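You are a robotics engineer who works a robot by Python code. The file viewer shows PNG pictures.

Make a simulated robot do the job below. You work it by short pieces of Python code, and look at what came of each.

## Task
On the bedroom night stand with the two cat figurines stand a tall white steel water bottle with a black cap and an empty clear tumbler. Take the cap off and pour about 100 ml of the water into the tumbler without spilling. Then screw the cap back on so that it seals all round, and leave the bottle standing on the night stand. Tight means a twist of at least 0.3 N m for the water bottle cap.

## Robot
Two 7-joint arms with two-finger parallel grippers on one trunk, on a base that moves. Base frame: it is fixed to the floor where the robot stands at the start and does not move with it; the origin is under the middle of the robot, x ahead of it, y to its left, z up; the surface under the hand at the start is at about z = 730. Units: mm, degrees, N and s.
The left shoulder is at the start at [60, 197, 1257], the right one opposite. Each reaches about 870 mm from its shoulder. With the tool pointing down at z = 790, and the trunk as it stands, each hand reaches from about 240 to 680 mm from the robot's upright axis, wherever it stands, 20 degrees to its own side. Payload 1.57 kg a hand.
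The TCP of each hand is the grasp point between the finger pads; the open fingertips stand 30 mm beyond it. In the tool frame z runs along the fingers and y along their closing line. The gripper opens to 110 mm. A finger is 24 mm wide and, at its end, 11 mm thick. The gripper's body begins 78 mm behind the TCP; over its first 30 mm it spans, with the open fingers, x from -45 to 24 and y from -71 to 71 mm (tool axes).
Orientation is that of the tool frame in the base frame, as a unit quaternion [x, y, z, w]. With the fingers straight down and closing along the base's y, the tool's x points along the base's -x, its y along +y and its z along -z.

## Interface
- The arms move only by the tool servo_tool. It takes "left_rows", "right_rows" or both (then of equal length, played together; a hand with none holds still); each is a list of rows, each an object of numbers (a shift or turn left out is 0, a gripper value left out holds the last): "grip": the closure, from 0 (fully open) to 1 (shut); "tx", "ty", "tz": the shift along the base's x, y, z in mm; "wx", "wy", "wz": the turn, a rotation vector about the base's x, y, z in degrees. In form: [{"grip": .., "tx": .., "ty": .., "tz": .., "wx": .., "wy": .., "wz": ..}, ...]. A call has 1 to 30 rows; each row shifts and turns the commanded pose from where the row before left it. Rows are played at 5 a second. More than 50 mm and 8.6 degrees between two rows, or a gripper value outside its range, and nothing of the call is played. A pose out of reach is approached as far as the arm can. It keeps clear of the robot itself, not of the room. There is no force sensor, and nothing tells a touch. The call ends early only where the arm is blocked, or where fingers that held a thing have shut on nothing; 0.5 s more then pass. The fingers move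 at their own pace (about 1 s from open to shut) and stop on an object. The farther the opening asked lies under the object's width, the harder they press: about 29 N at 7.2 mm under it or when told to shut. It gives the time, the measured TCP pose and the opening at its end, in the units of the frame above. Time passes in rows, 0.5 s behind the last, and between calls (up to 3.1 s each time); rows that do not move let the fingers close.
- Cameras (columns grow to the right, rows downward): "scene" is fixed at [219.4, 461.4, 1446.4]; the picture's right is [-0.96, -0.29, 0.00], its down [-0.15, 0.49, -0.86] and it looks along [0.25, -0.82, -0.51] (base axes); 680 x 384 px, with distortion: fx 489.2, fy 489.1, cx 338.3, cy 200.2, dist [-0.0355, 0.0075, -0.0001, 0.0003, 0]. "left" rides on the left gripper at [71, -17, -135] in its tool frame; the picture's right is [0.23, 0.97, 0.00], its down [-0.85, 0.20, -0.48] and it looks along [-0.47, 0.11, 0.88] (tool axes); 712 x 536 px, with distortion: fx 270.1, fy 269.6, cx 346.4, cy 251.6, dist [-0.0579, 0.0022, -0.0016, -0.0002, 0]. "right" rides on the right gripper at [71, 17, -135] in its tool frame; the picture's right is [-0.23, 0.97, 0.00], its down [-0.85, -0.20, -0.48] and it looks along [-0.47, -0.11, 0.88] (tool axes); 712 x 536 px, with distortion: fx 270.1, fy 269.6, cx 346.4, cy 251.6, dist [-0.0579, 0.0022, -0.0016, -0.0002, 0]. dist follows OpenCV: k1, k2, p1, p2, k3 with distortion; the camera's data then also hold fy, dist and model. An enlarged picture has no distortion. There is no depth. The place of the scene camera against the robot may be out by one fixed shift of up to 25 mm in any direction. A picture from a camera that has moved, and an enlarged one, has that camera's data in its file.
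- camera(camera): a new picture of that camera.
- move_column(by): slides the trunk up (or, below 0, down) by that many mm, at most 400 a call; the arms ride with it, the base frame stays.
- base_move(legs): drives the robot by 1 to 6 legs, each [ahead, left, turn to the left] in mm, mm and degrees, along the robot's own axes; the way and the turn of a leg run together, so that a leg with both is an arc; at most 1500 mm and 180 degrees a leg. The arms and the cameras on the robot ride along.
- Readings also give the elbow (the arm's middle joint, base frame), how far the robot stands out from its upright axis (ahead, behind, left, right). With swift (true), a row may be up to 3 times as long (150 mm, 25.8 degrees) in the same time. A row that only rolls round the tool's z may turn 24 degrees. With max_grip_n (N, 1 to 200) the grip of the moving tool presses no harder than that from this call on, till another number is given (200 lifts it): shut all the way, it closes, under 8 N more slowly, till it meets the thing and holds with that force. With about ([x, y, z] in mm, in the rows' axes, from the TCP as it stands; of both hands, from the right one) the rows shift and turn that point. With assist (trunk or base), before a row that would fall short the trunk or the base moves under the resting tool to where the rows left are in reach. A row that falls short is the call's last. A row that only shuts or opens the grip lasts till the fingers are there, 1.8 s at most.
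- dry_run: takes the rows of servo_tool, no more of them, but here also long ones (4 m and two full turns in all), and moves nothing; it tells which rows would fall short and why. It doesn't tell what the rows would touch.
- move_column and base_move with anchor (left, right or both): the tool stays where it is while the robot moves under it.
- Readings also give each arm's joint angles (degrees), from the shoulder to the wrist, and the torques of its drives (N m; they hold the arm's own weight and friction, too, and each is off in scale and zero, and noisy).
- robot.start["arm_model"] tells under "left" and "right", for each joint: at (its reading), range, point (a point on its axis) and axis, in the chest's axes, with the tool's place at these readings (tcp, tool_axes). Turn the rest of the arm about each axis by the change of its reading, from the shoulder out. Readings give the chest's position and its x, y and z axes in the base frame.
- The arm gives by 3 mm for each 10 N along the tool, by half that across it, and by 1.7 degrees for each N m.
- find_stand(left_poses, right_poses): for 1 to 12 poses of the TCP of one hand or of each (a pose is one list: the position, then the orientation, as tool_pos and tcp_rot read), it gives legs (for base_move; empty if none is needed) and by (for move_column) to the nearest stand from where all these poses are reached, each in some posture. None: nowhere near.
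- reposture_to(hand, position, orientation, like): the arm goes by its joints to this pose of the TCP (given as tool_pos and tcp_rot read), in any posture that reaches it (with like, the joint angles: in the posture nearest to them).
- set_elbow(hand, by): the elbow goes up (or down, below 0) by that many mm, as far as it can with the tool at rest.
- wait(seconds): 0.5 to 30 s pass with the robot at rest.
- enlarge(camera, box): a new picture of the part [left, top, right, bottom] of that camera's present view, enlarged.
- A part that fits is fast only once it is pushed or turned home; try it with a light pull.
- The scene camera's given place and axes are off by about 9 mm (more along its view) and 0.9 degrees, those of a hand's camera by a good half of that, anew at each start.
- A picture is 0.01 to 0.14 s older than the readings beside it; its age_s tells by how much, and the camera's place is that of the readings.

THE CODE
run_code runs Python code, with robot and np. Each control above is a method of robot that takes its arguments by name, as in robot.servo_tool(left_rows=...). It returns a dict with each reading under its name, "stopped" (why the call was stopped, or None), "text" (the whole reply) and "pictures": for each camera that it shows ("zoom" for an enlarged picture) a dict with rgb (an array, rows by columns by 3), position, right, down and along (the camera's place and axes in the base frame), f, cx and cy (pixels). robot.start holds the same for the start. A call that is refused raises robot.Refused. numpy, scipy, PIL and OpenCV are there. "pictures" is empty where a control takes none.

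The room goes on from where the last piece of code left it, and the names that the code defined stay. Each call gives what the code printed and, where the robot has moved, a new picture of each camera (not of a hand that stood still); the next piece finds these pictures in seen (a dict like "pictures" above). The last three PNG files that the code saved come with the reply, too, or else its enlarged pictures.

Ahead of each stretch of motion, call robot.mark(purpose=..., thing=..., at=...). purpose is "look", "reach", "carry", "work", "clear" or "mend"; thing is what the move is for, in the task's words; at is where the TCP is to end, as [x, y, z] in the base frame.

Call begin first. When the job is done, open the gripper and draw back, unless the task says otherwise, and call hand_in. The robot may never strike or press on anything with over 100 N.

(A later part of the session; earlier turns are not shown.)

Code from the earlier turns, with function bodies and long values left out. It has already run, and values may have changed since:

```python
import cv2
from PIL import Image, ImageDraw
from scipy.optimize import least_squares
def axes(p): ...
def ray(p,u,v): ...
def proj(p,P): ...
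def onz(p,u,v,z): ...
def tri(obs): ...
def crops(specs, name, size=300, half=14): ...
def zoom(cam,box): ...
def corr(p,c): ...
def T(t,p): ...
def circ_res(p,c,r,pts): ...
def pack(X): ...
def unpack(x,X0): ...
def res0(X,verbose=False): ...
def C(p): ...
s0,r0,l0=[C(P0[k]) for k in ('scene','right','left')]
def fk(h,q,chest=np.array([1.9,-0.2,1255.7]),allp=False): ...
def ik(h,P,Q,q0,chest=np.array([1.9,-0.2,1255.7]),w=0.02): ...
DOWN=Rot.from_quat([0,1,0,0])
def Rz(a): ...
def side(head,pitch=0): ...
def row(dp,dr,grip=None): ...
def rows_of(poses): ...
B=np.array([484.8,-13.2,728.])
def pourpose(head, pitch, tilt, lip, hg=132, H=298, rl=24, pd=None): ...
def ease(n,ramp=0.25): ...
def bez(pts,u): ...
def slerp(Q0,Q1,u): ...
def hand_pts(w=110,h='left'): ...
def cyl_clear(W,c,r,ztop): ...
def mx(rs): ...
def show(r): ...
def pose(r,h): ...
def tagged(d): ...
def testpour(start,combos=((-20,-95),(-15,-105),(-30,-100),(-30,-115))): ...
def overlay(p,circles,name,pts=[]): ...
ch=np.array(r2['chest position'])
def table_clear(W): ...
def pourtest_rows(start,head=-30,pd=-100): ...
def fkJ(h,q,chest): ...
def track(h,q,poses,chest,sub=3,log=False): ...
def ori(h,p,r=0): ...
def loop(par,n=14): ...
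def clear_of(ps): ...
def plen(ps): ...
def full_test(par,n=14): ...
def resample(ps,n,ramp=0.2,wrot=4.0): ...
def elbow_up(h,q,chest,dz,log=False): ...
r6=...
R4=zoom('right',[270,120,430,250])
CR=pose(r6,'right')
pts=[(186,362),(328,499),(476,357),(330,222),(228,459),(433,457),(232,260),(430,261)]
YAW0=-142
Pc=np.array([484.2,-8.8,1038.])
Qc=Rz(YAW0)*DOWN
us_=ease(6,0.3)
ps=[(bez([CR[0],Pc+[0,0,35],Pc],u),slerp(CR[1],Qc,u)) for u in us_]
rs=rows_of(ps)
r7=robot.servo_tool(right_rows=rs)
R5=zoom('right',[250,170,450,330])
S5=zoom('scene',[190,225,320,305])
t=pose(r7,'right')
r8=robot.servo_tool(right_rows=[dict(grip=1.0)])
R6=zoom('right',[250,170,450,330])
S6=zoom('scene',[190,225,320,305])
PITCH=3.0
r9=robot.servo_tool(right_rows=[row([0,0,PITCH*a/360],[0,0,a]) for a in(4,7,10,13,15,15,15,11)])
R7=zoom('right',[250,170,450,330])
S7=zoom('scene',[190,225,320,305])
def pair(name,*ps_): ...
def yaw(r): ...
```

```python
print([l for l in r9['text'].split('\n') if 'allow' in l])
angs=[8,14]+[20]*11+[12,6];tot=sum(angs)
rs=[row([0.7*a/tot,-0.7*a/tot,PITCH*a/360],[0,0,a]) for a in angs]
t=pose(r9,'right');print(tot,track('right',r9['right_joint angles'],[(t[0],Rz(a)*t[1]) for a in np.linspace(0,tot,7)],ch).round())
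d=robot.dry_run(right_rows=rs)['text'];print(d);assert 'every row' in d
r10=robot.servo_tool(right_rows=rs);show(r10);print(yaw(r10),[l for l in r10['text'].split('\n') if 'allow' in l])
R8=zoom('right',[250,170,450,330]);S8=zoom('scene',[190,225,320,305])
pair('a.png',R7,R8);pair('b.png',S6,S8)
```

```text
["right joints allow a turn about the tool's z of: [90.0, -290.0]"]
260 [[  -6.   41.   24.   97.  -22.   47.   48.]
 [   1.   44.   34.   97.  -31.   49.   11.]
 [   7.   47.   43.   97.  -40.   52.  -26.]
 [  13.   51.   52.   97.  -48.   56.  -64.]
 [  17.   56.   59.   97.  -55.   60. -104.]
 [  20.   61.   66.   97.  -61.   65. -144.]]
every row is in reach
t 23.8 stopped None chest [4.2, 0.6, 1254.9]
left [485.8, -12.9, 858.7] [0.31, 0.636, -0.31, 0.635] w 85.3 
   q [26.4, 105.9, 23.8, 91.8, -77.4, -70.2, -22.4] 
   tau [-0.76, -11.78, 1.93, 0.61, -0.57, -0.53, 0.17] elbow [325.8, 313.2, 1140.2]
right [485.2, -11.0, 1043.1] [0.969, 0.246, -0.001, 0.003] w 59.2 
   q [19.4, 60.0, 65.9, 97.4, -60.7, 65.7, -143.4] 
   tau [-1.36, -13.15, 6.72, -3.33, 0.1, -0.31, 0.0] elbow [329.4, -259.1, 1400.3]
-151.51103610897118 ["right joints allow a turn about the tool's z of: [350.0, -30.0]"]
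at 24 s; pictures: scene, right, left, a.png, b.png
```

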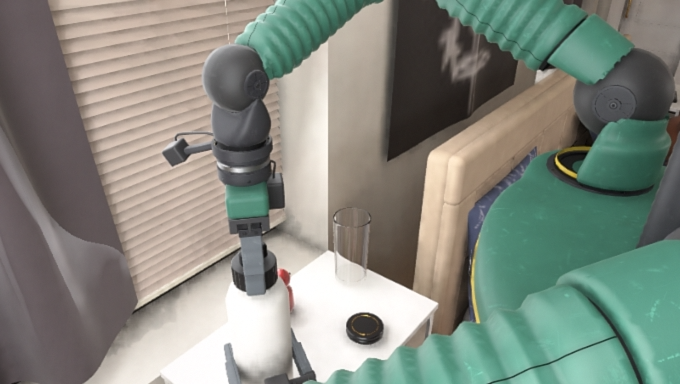

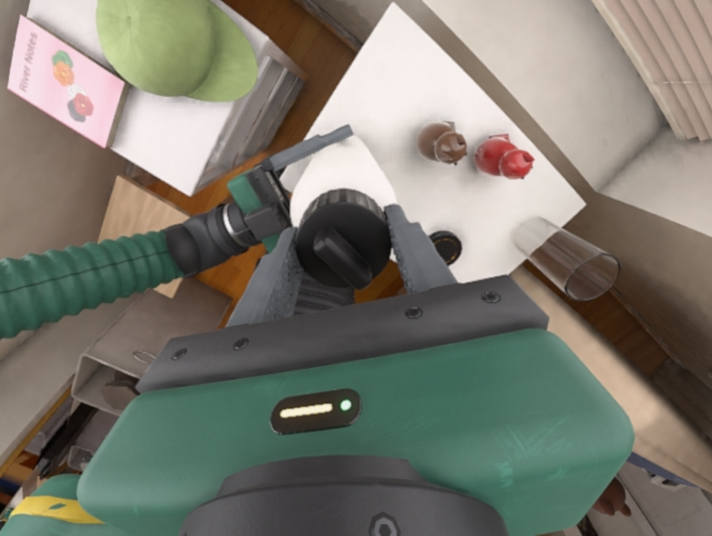

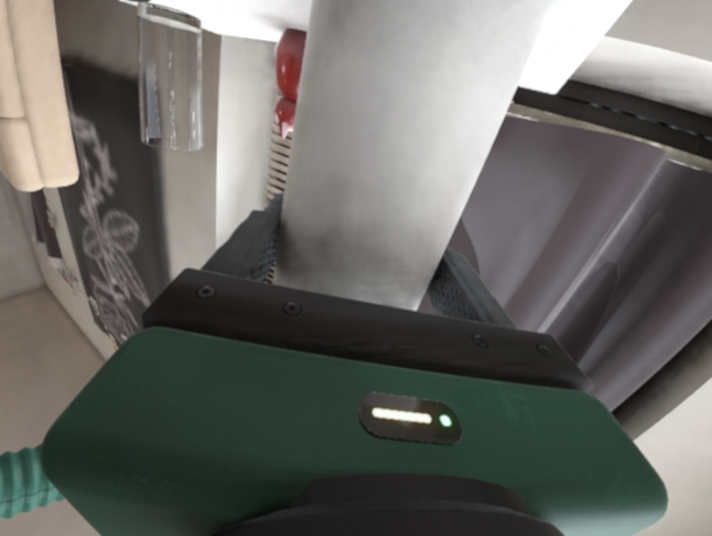

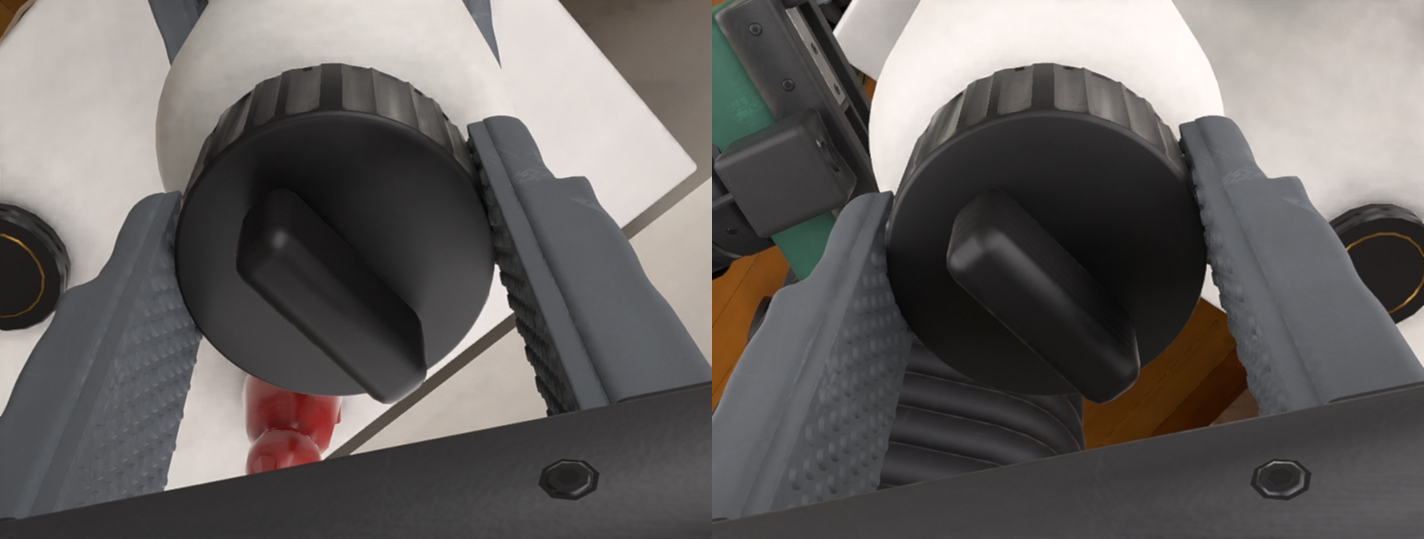

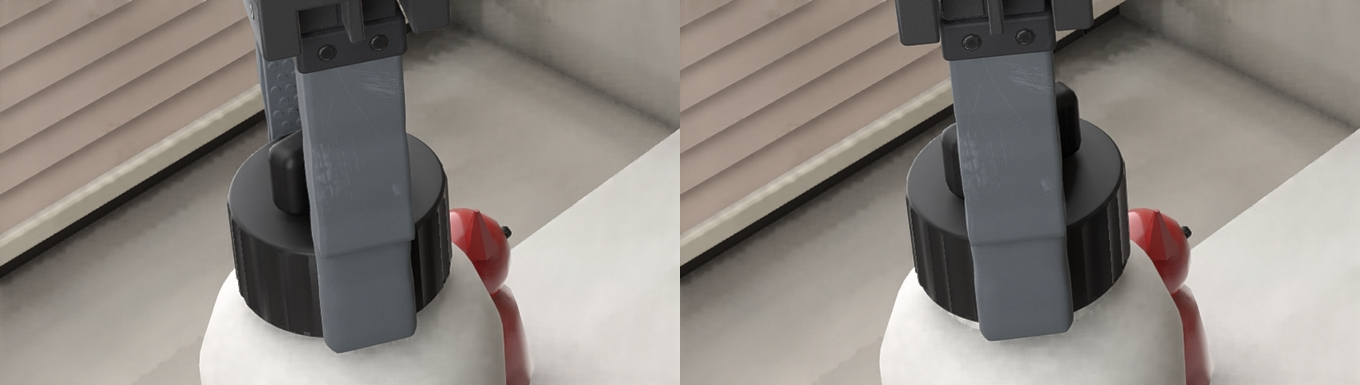

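```python
robot.mark(purpose='work',thing='water bottle cap',at=[485.2,-11.0,1048.0])
r11=robot.servo_tool(right_rows=[row([0,0,a],[0,0,0]) for a in(2,3)]);show(r11)
R9=zoom('right',[250,170,450,330]);S9=zoom('scene',[190,225,320,305])
pair('a.png',R8,R9);pair('b.png',S8,S9)
```

```text
t 24.7 stopped None chest [4.3, 0.7, 1254.9]
left [485.8, -12.9, 858.7] [0.309, 0.636, -0.31, 0.635] w 85.2 
   q [26.4, 105.9, 23.8, 91.8, -77.4, -70.2, -22.4] 
   tau [-1.03, -11.62, 2.16, 0.4, -0.45, -0.46, 0.2] elbow [325.8, 313.2, 1140.2]
right [485.2, -11.9, 1046.5] [0.97, 0.244, 0.0, 0.002] w 61.3 
   q [19.6, 59.5, 66.4, 97.4, -60.1, 66.0, -143.5] 
   tau [-0.9, -13.7, 6.53, -3.27, 0.09, -0.03, 0.03] elbow [330.3, -256.2, 1401.8]
at 25 s; pictures: scene, right, left, a.png, b.png
```

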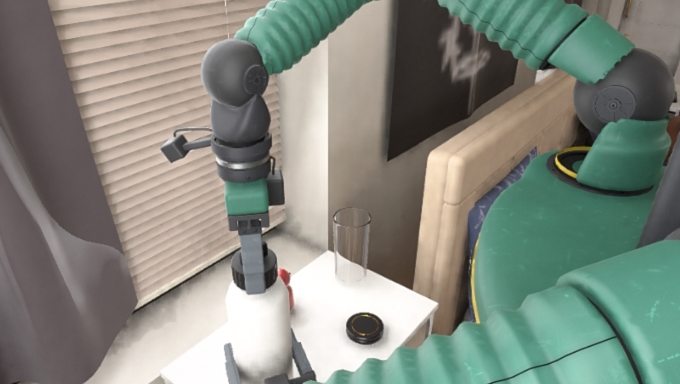

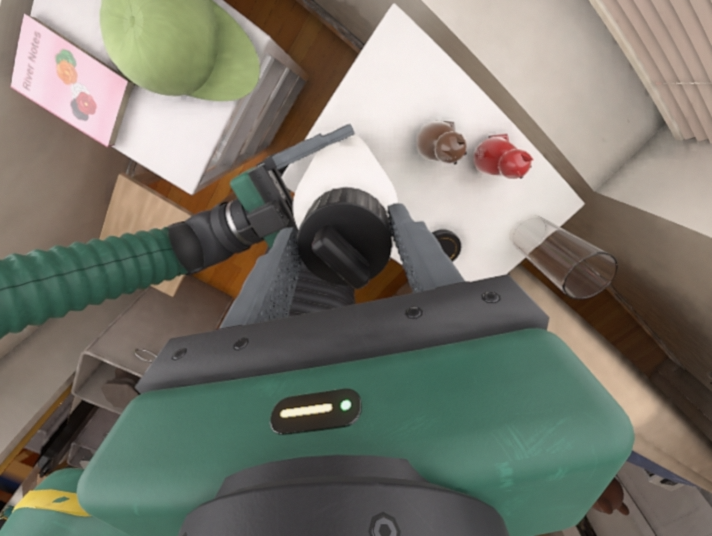

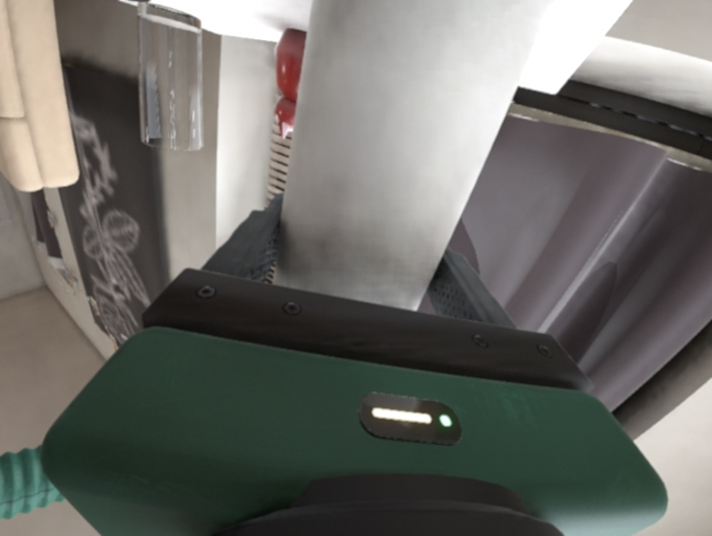

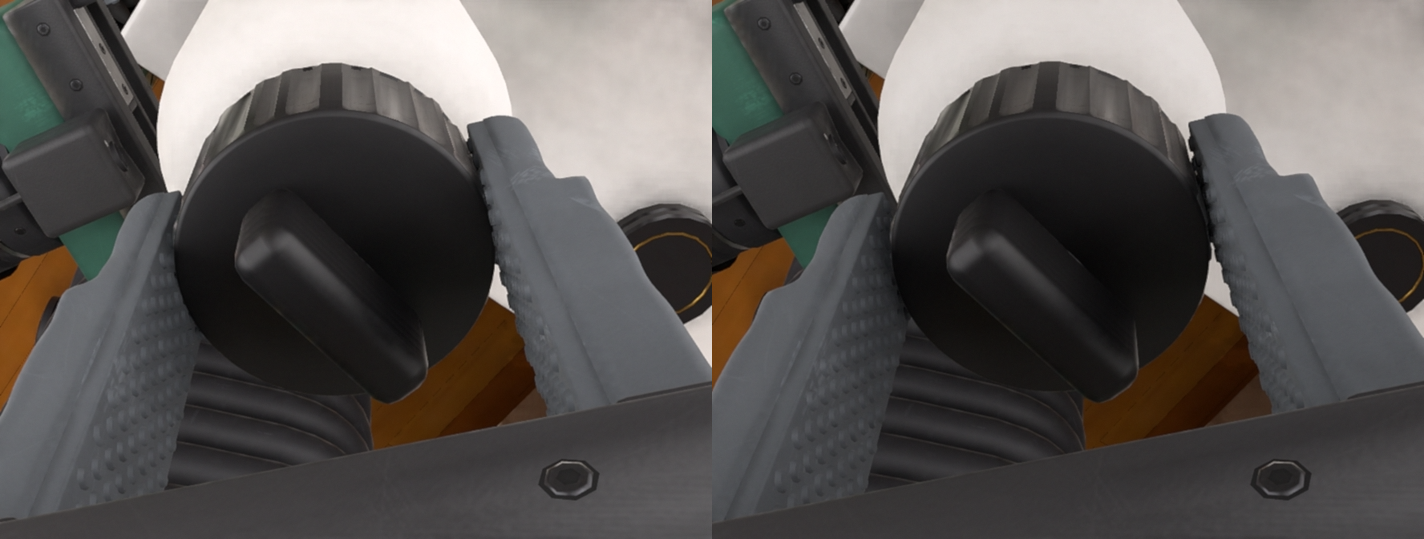

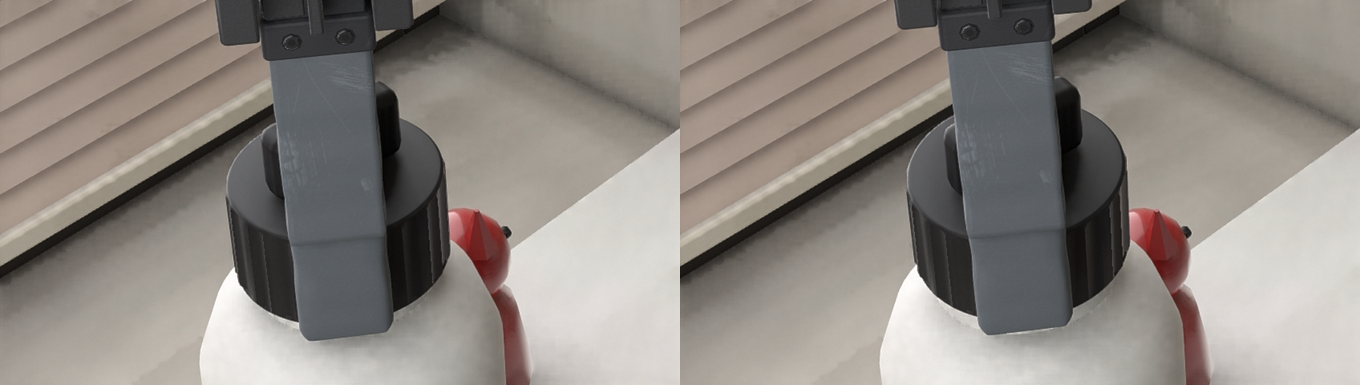

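```python
rw=robot.wait(seconds=0.5);show(rw)
S10=zoom('scene',[200,236,313,300]);R10=zoom('right',[250,170,450,330])
def gam(a,g=0.5): return (255*(a/255.)**g).astype(np.uint8)
def big(a,k=2): return cv2.resize(a,None,fx=k,fy=k,interpolation=cv2.INTER_CUBIC)
Image.fromarray(np.hstack([big(gam(p['rgb'])[40:430,130:560]) for p in(R8,R10)])).save('a.png')
Image.fromarray(np.hstack([big(gam(p['rgb'],.7)[60:370,190:490],2) for p in(S6,S8,S9)])).save('b.png')
g=lambda p:cv2.cvtColor(gam(p['rgb']),cv2.COLOR_RGB2GRAY)
Image.fromarray(big(np.dstack([g(S8),g(S9),g(S9)]))).save('c.png')
```

```text
t 25.9 stopped None chest [4.3, 0.3, 1254.9]
left [485.7, -12.8, 858.7] [0.309, 0.635, -0.311, 0.636] w 85.2 
   q [26.4, 106.0, 23.8, 91.7, -77.5, -70.3, -22.3] 
   tau [-1.19, -11.86, 2.18, 0.6, -0.52, -0.3, 0.29] elbow [325.8, 313.2, 1140.2]
right [485.6, -12.1, 1046.7] [0.97, 0.244, 0.0, 0.002] w 58.7 
   q [19.5, 59.5, 66.3, 97.3, -60.1, 66.1, -143.5] 
   tau [-1.59, -12.66, 7.0, -2.84, 0.41, -0.47, -0.01] elbow [330.4, -257.7, 1401.8]
at 26 s; pictures: scene, left, a.png, b.png, c.png
```

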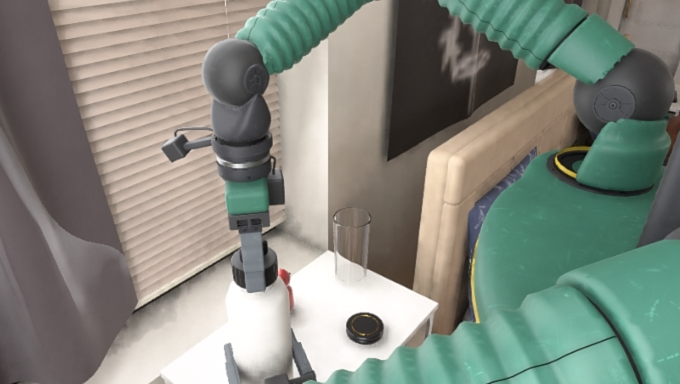

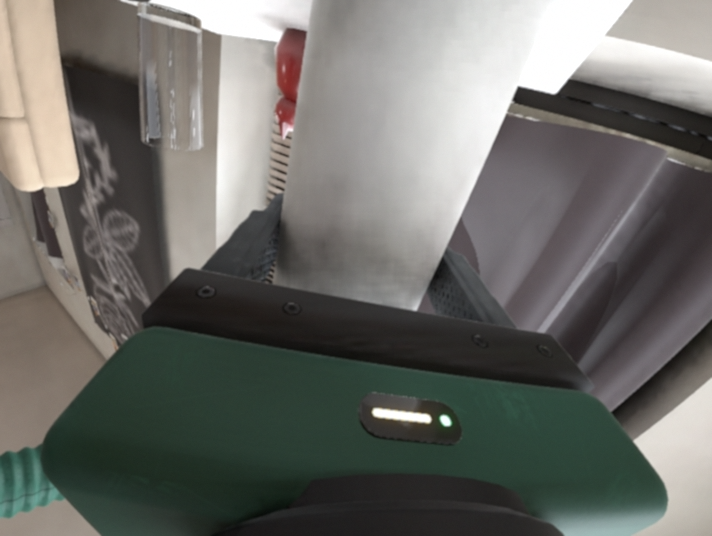

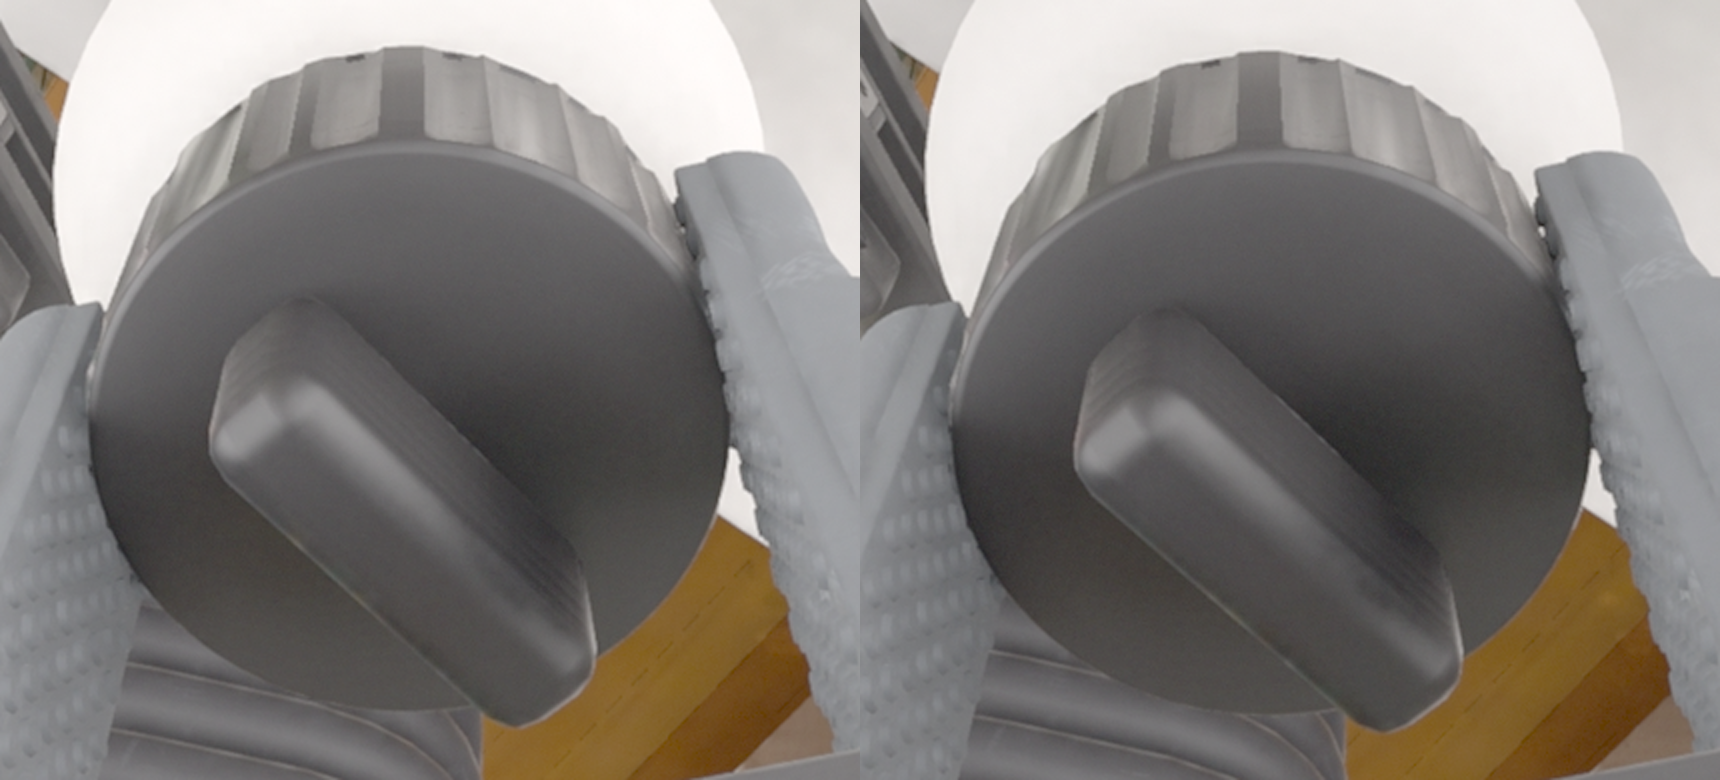

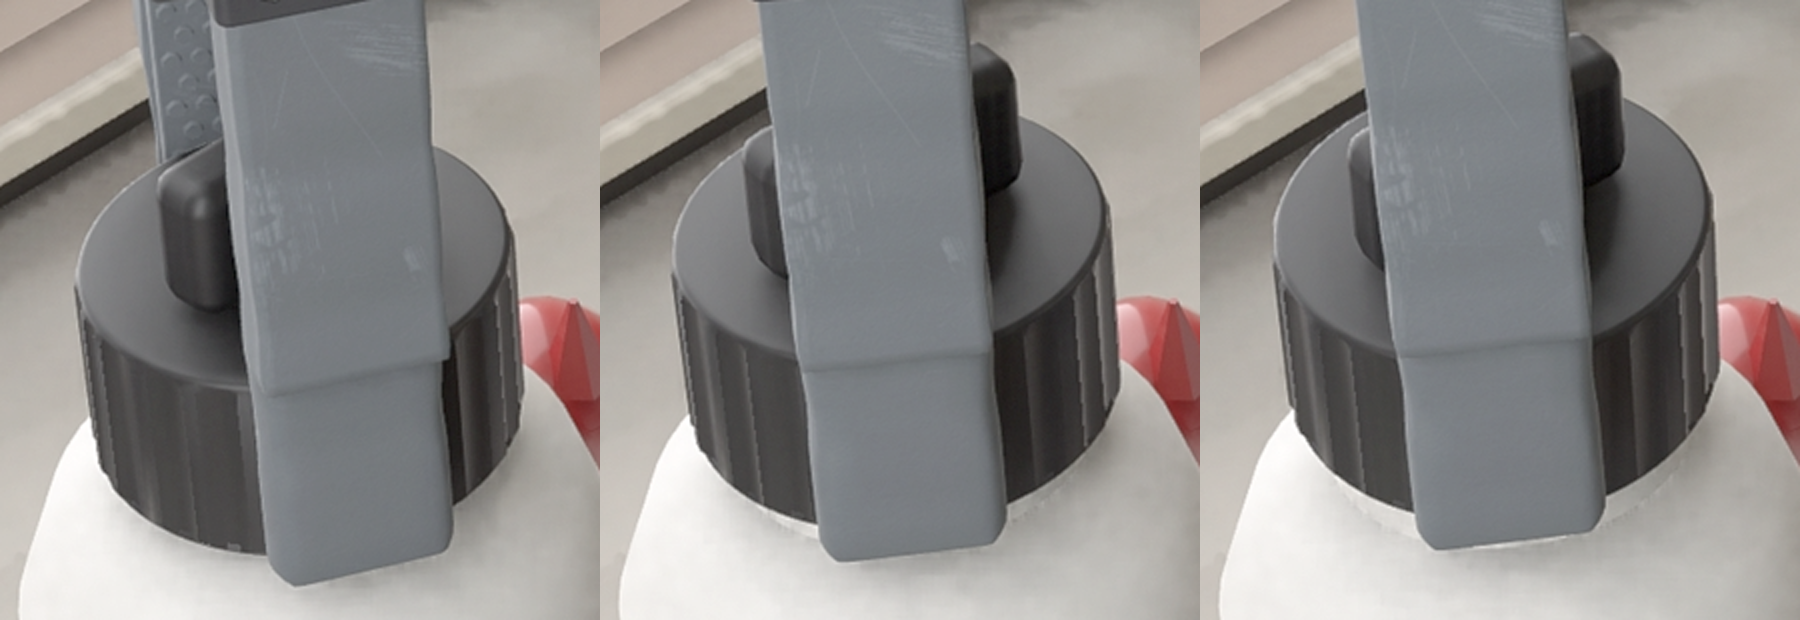

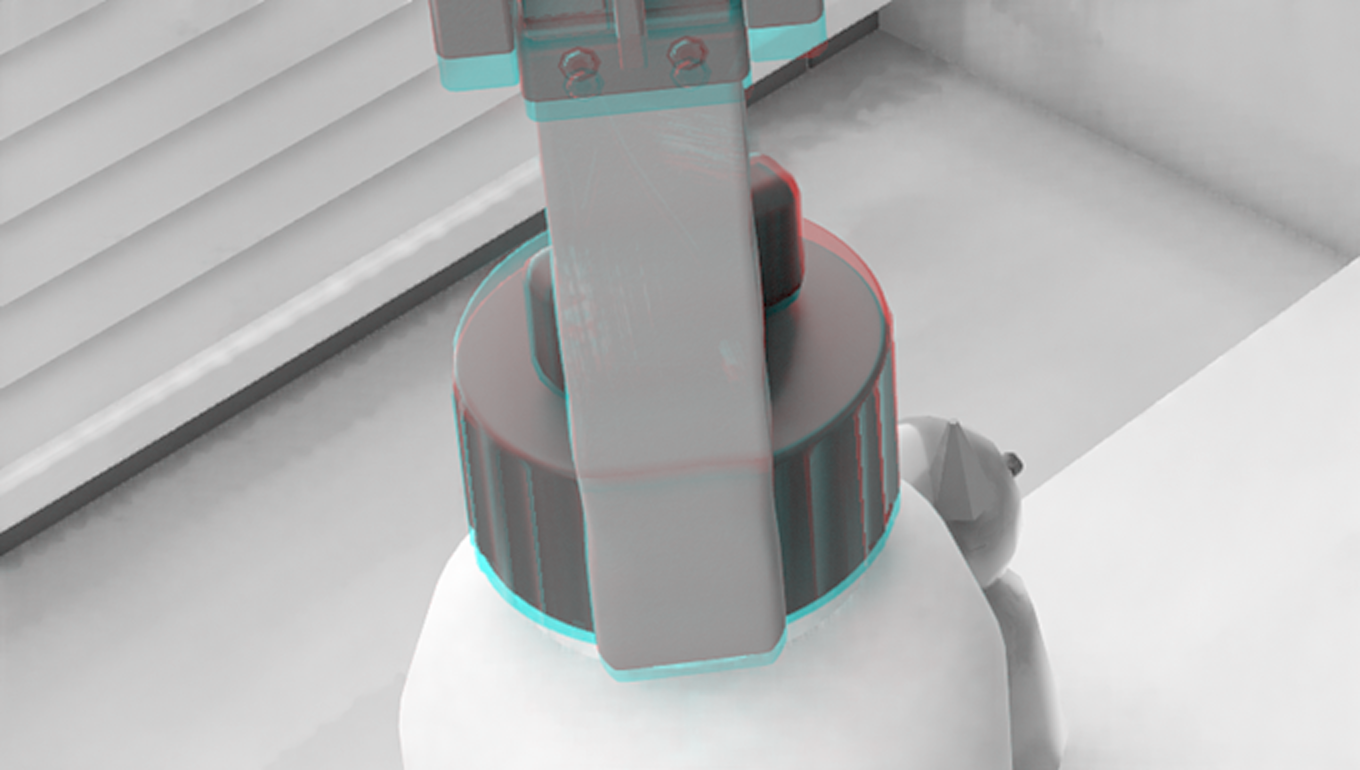

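```python
robot.mark(purpose='carry',thing='water bottle cap',at=[485.0,-11.5,1090.0])
r12=robot.servo_tool(right_rows=[row([-0.2,0.3,a],[0,0,0]) for a in(3,5)]);show(r12)
S11=zoom('scene',[190,225,320,305])
if r12['right_tool_pos'][2]>1053 and r12['left_tool_pos'][2]<859.6 and r12['right_gripper_width']>55:
    r13=robot.servo_tool(right_rows=[row([0,0,a],[0,0,0]) for a in(5,8,10,8,5)]);show(r13)
R12=zoom('right',[250,170,450,330]);S12=zoom('scene',[190,215,320,305])
pair('a.png',R10,R12);pair('b.png',S11,S12)
```

```text
t 26.7 stopped None chest [4.0, 1.3, 1256.5]
left [485.6, -12.9, 858.7] [0.31, 0.635, -0.31, 0.636] w 85.2 
   q [26.4, 106.2, 23.8, 91.5, -77.6, -70.4, -22.3] 
   tau [-0.85, -11.97, 1.74, 0.78, -0.23, -0.18, 0.17] elbow [325.8, 313.2, 1140.2]
right [484.2, -10.4, 1056.7] [0.97, 0.244, 0.001, 0.004] w 58.7 
   q [20.3, 59.5, 68.0, 97.4, -60.5, 67.5, -143.2] 
   tau [-1.69, -12.22, 7.36, -2.42, 0.72, -0.25, -0.02] elbow [328.6, -262.7, 1403.7]
t 28.1 stopped None chest [3.7, 1.7, 1256.4]
left [485.7, -13.0, 858.7] [0.308, 0.636, -0.309, 0.636] w 85.2 
   q [26.3, 106.1, 23.8, 91.5, -77.5, -70.3, -22.3] 
   tau [-0.28, -11.87, 1.85, 0.62, -0.27, -0.52, 0.11] elbow [325.8, 313.2, 1140.2]
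right [485.2, -8.6, 1091.3] [0.97, 0.244, 0.0, 0.003] w 58.7 
   q [21.1, 56.6, 70.8, 95.8, -56.8, 70.9, -145.2] 
   tau [-0.75, -12.8, 6.06, -3.78, -0.01, 0.07, -0.01] elbow [318.9, -261.4, 1419.5]
at 28 s; pictures: scene, right, left, a.png, b.png
```

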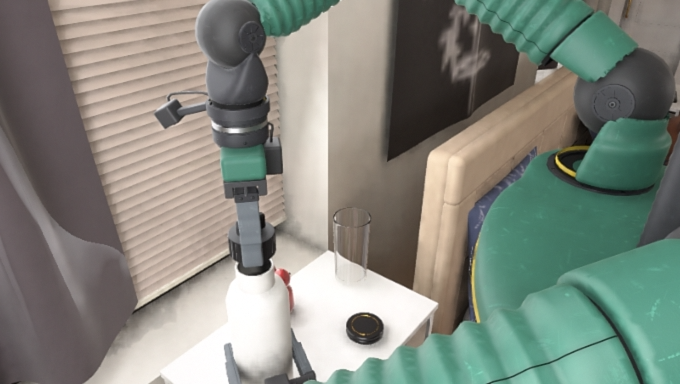

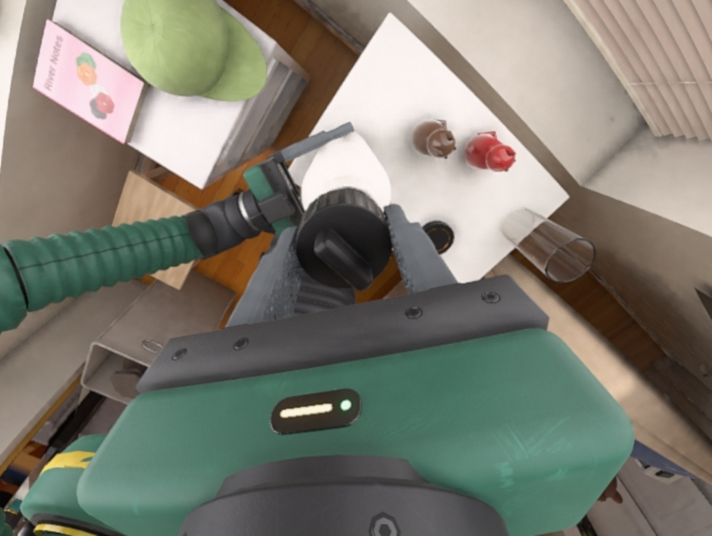

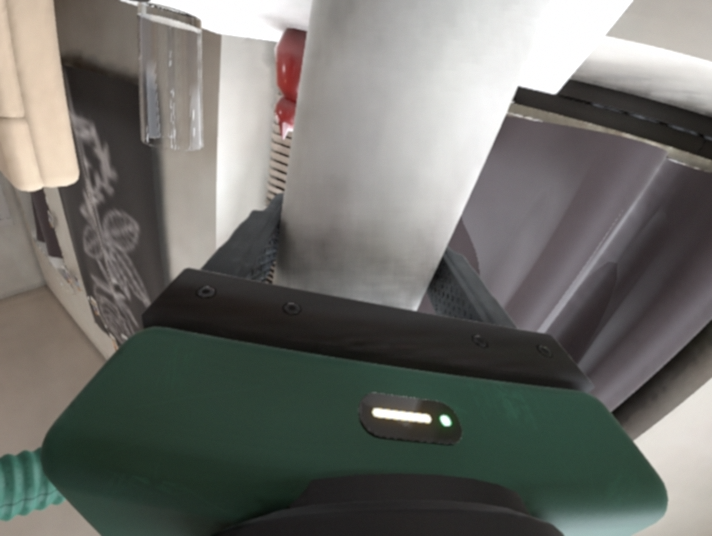

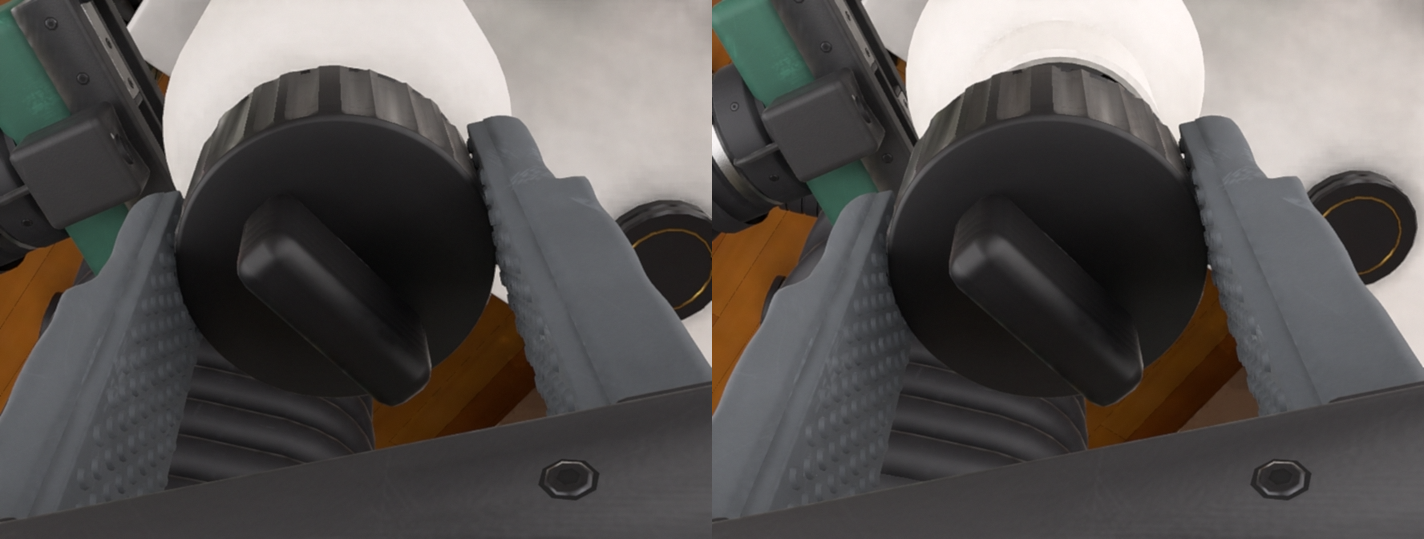

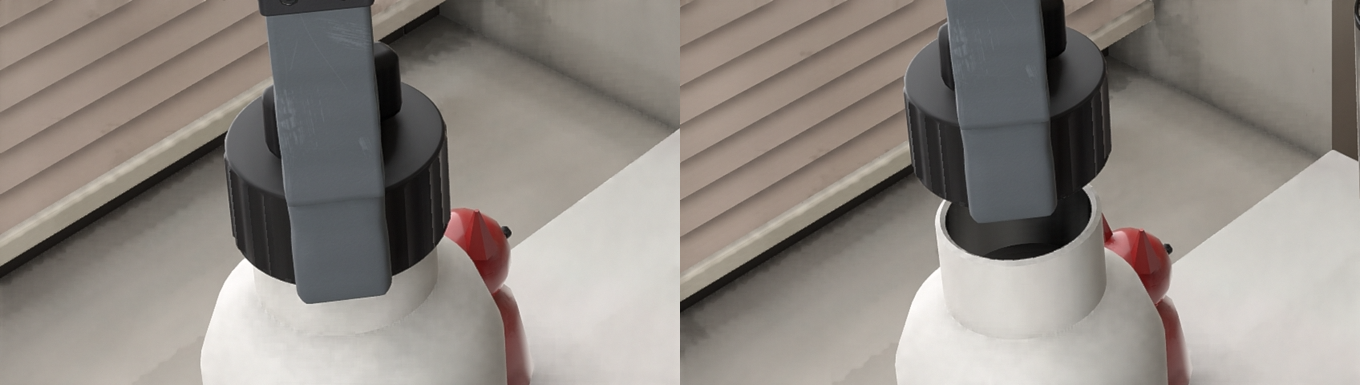

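```python
so=least_squares(lambda x:np.r_[circ_res(C(S12),[x[0],B[1],x[1]],x[2],[(255.5,220),(421,212),(340,264),(290,255),(390,251)]),circ_res(C(S12),[x[0],B[1],x[1]],x[3],[(265,218),(412,211),(340,259)]),circ_res(C(S12),[x[0],B[1],x[4]],x[2],[(345,338),(265,297),(426,285)])],[485,1030,26,23,1002]);print('neck',so.x,so.fun)
print('headboard',[onz(r0,u,v,1000).round() for u,v in((168,181),(166,121),(0,107))])
CR=pose(r13,'right');Y1=yaw(r13)+360
Pw=np.array([255,-385,955.]);YW=115
def rpath(u): return (bez([CR[0],[400,-90,1105],[275,-370,1090],Pw],u),Rz((YW-Y1)*u)*slerp(CR[1],Rz(Y1)*DOWN,u))
full=[rpath(u) for u in np.linspace(0,1,11)]
qs=track('right',r13['right_joint angles'],full,ch)
for t,q in zip(full[1:],qs): print(t[0].round(),T(t,[71,17,-135]).round(),q.round(),fk('right',q,ch,True)[2][3].round())
print(robot.dry_run(right_rows=rows_of(full))['text'])
```

```text
neck [ 484.05 1031.15   25.76   23.05 1001.67] [ 0.76 -0.15  0.28 -2.85  1.79  0.08 -0.67  0.9   0.04  0.23 -0.16]
headboard [array([ 321., -524., 1000.]), array([ 246., -484., 1000.]), array([ 155., -722., 1000.])]
[ 459.  -39. 1094.] [ 531.  -31. 1229.] [  28.   52.   72.  105.  -55.   67. -136.] [ 298. -284. 1439.]
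[ 430.  -78. 1095.] [ 503.  -82. 1230.] [  38.   47.   74.  114.  -53.   63. -129.] [ 266. -311. 1461.]
[ 402. -123. 1093.] [ 473. -139. 1228.] [  49.   42.   77.  123.  -51.   58. -124.] [ 227. -335. 1481.]
[ 373. -172. 1088.] [ 441. -199. 1223.] [  62.   38.   80.  131.  -49.   54. -121.] [ 183. -354. 1496.]
[ 346. -222. 1079.] [ 408. -260. 1214.] [  76.   36.   82.  137.  -50.   50. -120.] [ 140. -366. 1505.]
[ 320. -269. 1065.] [ 375. -317. 1200.] [  86.   35.   80.  141.  -51.   46. -120.] [ 106. -374. 1509.]
[ 297. -312. 1047.] [ 344. -369. 1182.] [  93.   34.   74.  142.  -55.   42. -118.] [  85. -380. 1507.]
[ 278. -348. 1022.] [ 315. -411. 1157.] [  94.   36.   65.  142.  -60.   38. -113.] [  78. -389. 1500.]
[ 264. -373.  992.] [ 290. -441. 1127.] [  91.   38.   54.  141.  -68.   33. -104.] [  84. -404. 1487.]
[ 255. -385.  955.] [ 270. -457. 1090.] [ 86.  43.  43. 140. -79.  29. -89.] [ 101. -423. 1466.]
every row is in reach
at 28 s; pictures: scene
```

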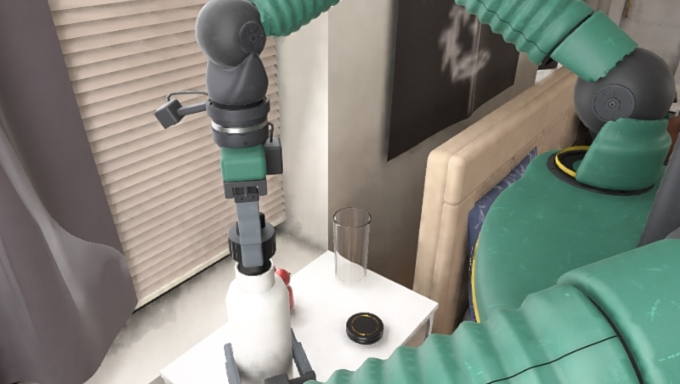

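```python
ps=[rpath(u*0.17) for u in ease(5,0.35)]
robot.mark(purpose='carry',thing='water bottle cap',at=[float(v) for v in Pw])
r14=robot.servo_tool(right_rows=rows_of(ps));show(r14)
def cam(c):
    p=robot.camera(camera=c)['pictures'][c];p['cam']=c;return p
def zoom_at(c,P,k=6,p=None):
    p=p or cam(c);u,v=proj(C(p),P)[0];H,W=p['rgb'].shape[:2];bw,bh=W/k/2,H/k/2
    l=min(max(u-bw,0),W-2*bw);t=min(max(v-bh,0),H-2*bh);return zoom(c,[l,t,l+2*bw,t+2*bh])
R13=zoom_at('right',[485,-10,1031]);S13=zoom_at('scene',[485,-13,1015],5)
Image.fromarray(np.hstack([R13['rgb'],gam(R13['rgb'],0.45)])).save('a.png');Image.fromarray(big(S13['rgb'])).save('b.png')
```

```text
t 29.6 stopped None chest [3.6, 1.6, 1256.4]
left [485.7, -13.1, 858.7] [0.309, 0.636, -0.31, 0.636] w 85.2 
   q [26.3, 106.2, 23.8, 91.5, -77.5, -70.3, -22.2] 
   tau [-0.26, -11.87, 1.95, 0.28, -0.42, -0.65, 0.18] elbow [325.8, 313.2, 1140.2]
right [438.7, -66.4, 1096.0] [0.994, 0.109, 0.001, 0.001] w 58.7 
   q [35.2, 47.6, 73.6, 112.1, -52.7, 63.3, -131.1] 
   tau [-0.67, -10.07, 5.38, -3.92, -0.1, 0.06, -0.03] elbow [272.6, -304.9, 1460.4]
at 30 s; pictures: scene, right, left, a.png, b.png
```

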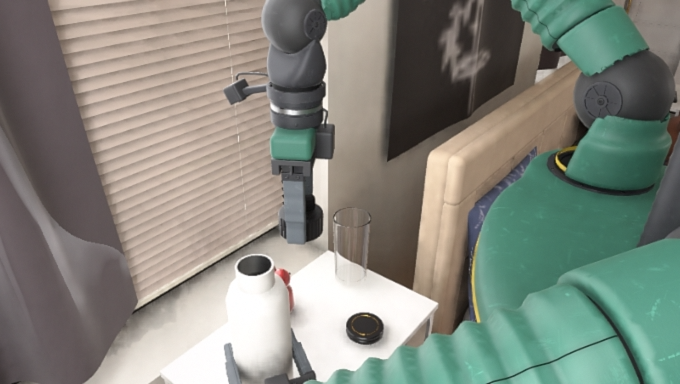

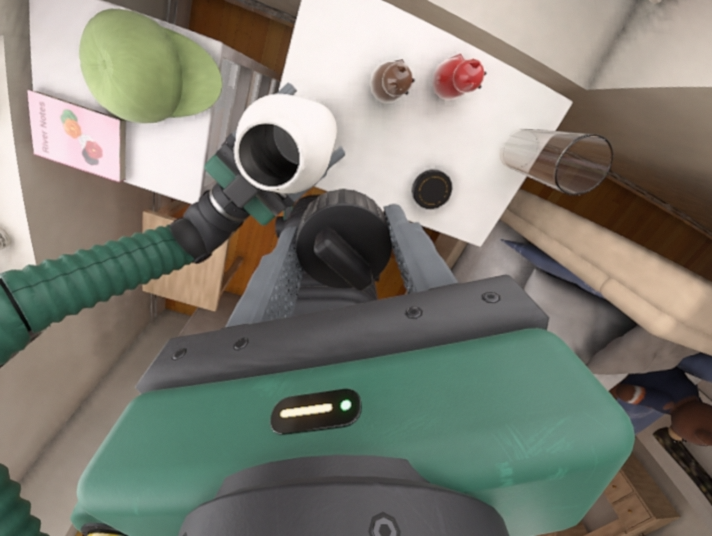

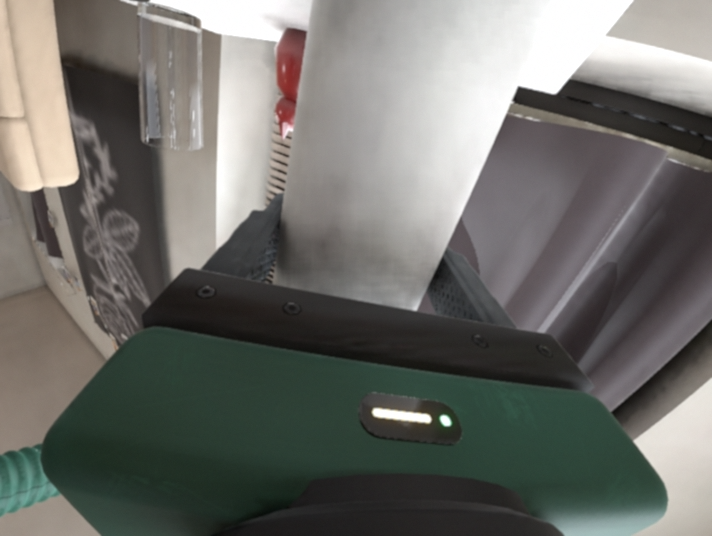

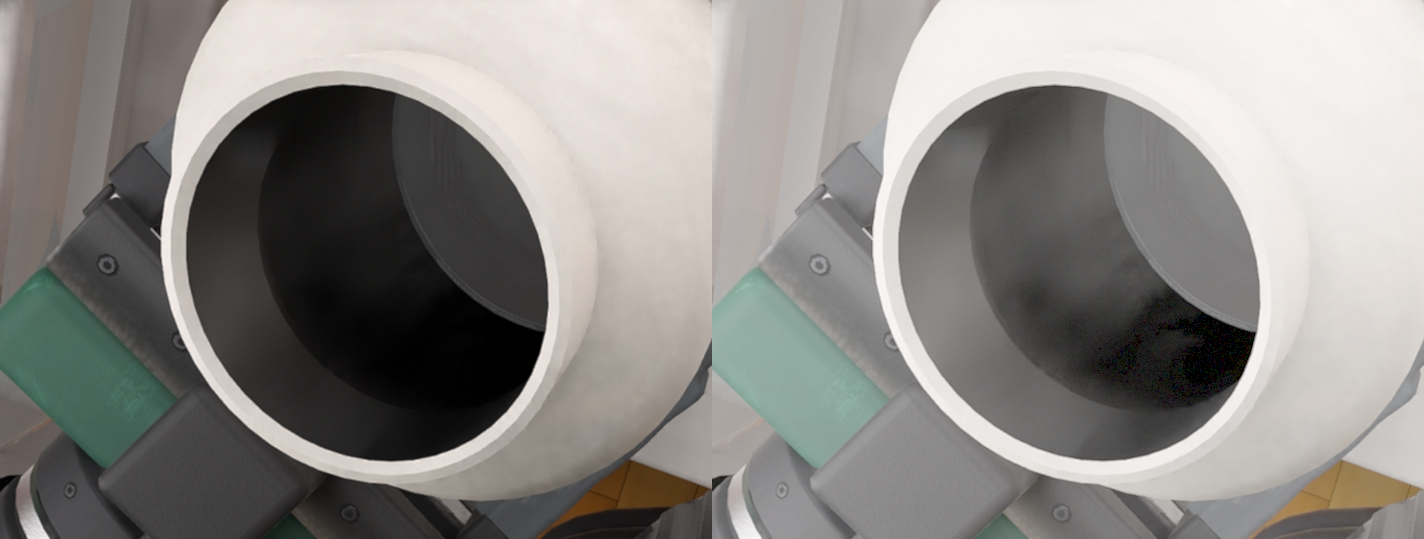

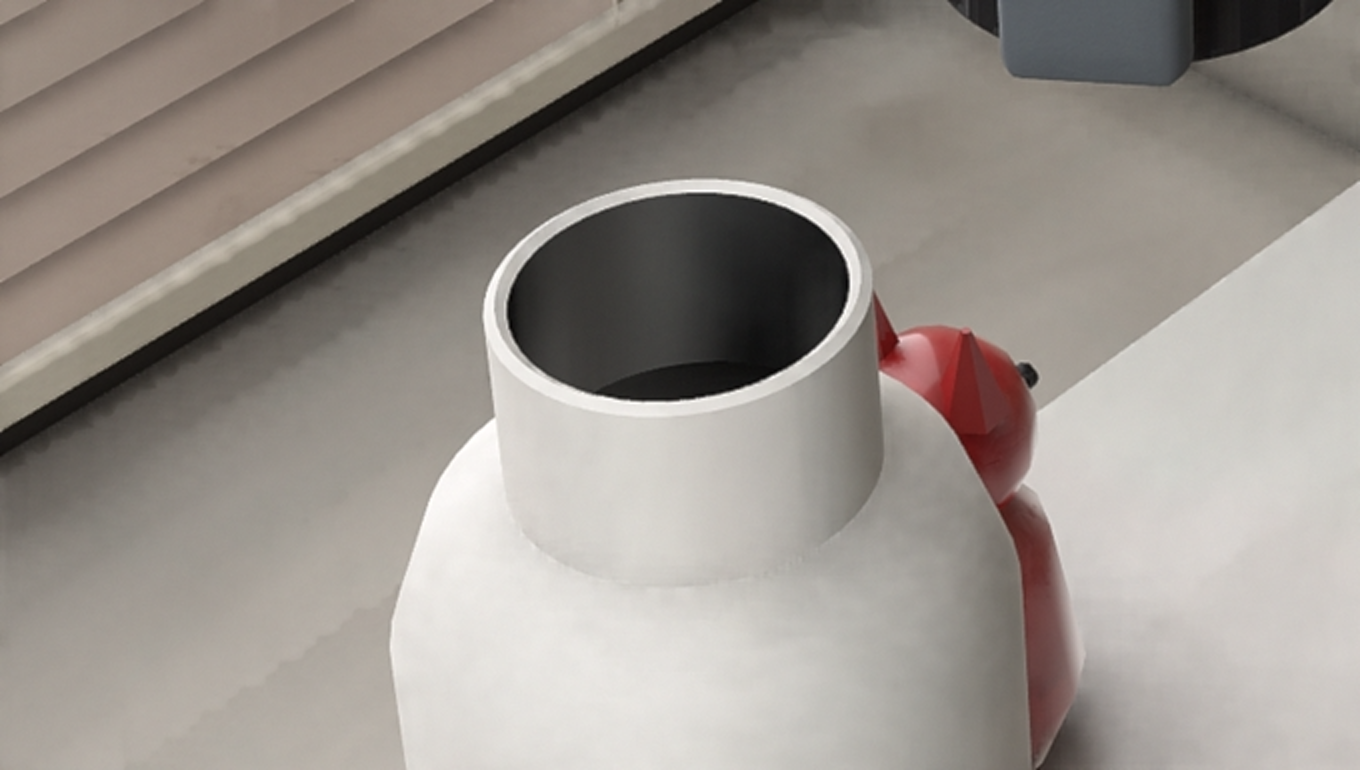

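```python
pi_=[(187,245),(549,297),(345,85),(392,461),(240,130),(495,418),(250,395),(490,155)]
po=[(162,245),(573,297),(345,63),(392,484)]
so=least_squares(lambda x:np.r_[circ_res(C(R13),[x[0],x[1],1030],x[2],pi_),circ_res(C(R13),[x[0],x[1],1030],x[3],po)],[485,-10,23,26]);print('mouth',so.x,so.fun);mc=so.x
s2=least_squares(lambda x:circ_res(C(R13),[mc[0],mc[1],x[0]],mc[2],[(259,220),(290,320),(360,388),(440,410)]),[1000]);print('neck bottom',s2.x,s2.fun)
pw=[(394,97),(392,135),(400,190),(424,245),(462,291),(505,319),(544,332)]
s3=least_squares(lambda x:circ_res(C(R13),[mc[0],mc[1],x[0]],x[1],pw),[850,42]);print('water',s3.x,s3.fun)
for rr_ in(38,40,41.6,43):
    s4=least_squares(lambda x:circ_res(C(R13),[mc[0],mc[1],x[0]],rr_,pw),[850]);print(rr_,s4.x,s4.fun)
# shoulder: where the outline bends in the scene picture
for u,v in((195.5,318),(510,283)):
    o,d=ray(C(S13),u,v);k=((B-o)[:2]@d[:2])/(d[:2]@d[:2]);P=o+k*d;print('shoulder',P,np.linalg.norm((P-B)[:2]))
def prof(z,ri=41.6): return np.interp(z,[3,246,260,273,303],[ri,ri,ri-7,23,23])
def held(tilt,ri=41.6,head=0):
    z=np.arange(3.25,303,0.5);r=prof(z,ri);t=np.radians(tilt)
    a=np.clip((23-((303-z)*np.cos(t)+head)/np.sin(t))/r,-1,1)
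    A=r*r*(np.arccos(a)-a*np.sqrt(1-a*a));return A.sum()*0.5/1000,(A*z).sum()/max(A.sum(),1e-9)
for t in range(56,96,2): print(t,np.round(held(t)),round(held(t,head=3)[0]))
R14=zoom_at('right',[450,-386,830],5);S14=zoom_at('scene',[450,-386,815],4.2)
Image.fromarray(big(R14['rgb'])).save('a.png');Image.fromarray(big(S14['rgb'])).save('b.png')
L14=zoom_at('left',[450,-386,805],3.2);Image.fromarray(big(L14['rgb'])).save('c.png')
```

```text
mouth [483.84 -10.36  22.61  25.68] [ 1.72  1.55  2.74  0.28 -2.12 -3.22 -1.47  0.31  1.88  1.58 -3.56  0.75]
neck bottom [1000.] [ 2.64 -1.27 -1.25 -0.08]
water [839.36  41.  ] [ 2.1   0.58  0.13 -0.07  0.05 -1.03 -1.99]
38 [852.11] [ 3.76  0.95 -0.78 -1.44 -0.9  -0.9  -0.41]
40 [843.59] [ 2.61  0.72 -0.16 -0.5  -0.26 -0.98 -1.48]
41.6 [836.82] [ 1.8   0.54  0.29  0.18  0.24 -1.07 -2.28]
43 [830.92] [ 1.11  0.41  0.65  0.73  0.63 -1.1  -2.88]
shoulder [520.65  10.62 979.72] 43.03994085288843
shoulder [444.44 -31.36 978.07] 44.26009962853344
56 [1369.  130.] 1386
58 [1355.  128.] 1374
60 [1339.  127.] 1360
62 [1321.  126.] 1343
64 [1300.  124.] 1325
66 [1276.  123.] 1303
68 [1247.  121.] 1277
70 [1213.  118.] 1246
72 [1171.  116.] 1208
74 [1118.  113.] 1160
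76 [1050.  111.] 1099
78 [960. 109.] 1018
80 [847. 109.] 911
82 [723. 109.] 789
84 [595. 111.] 661
86 [468. 115.] 533
88 [345. 120.] 407
90 [232. 131.] 289
92 [133. 152.] 183
94 [ 62. 194.] 98
at 30 s; pictures: a.png, b.png, c.png
```

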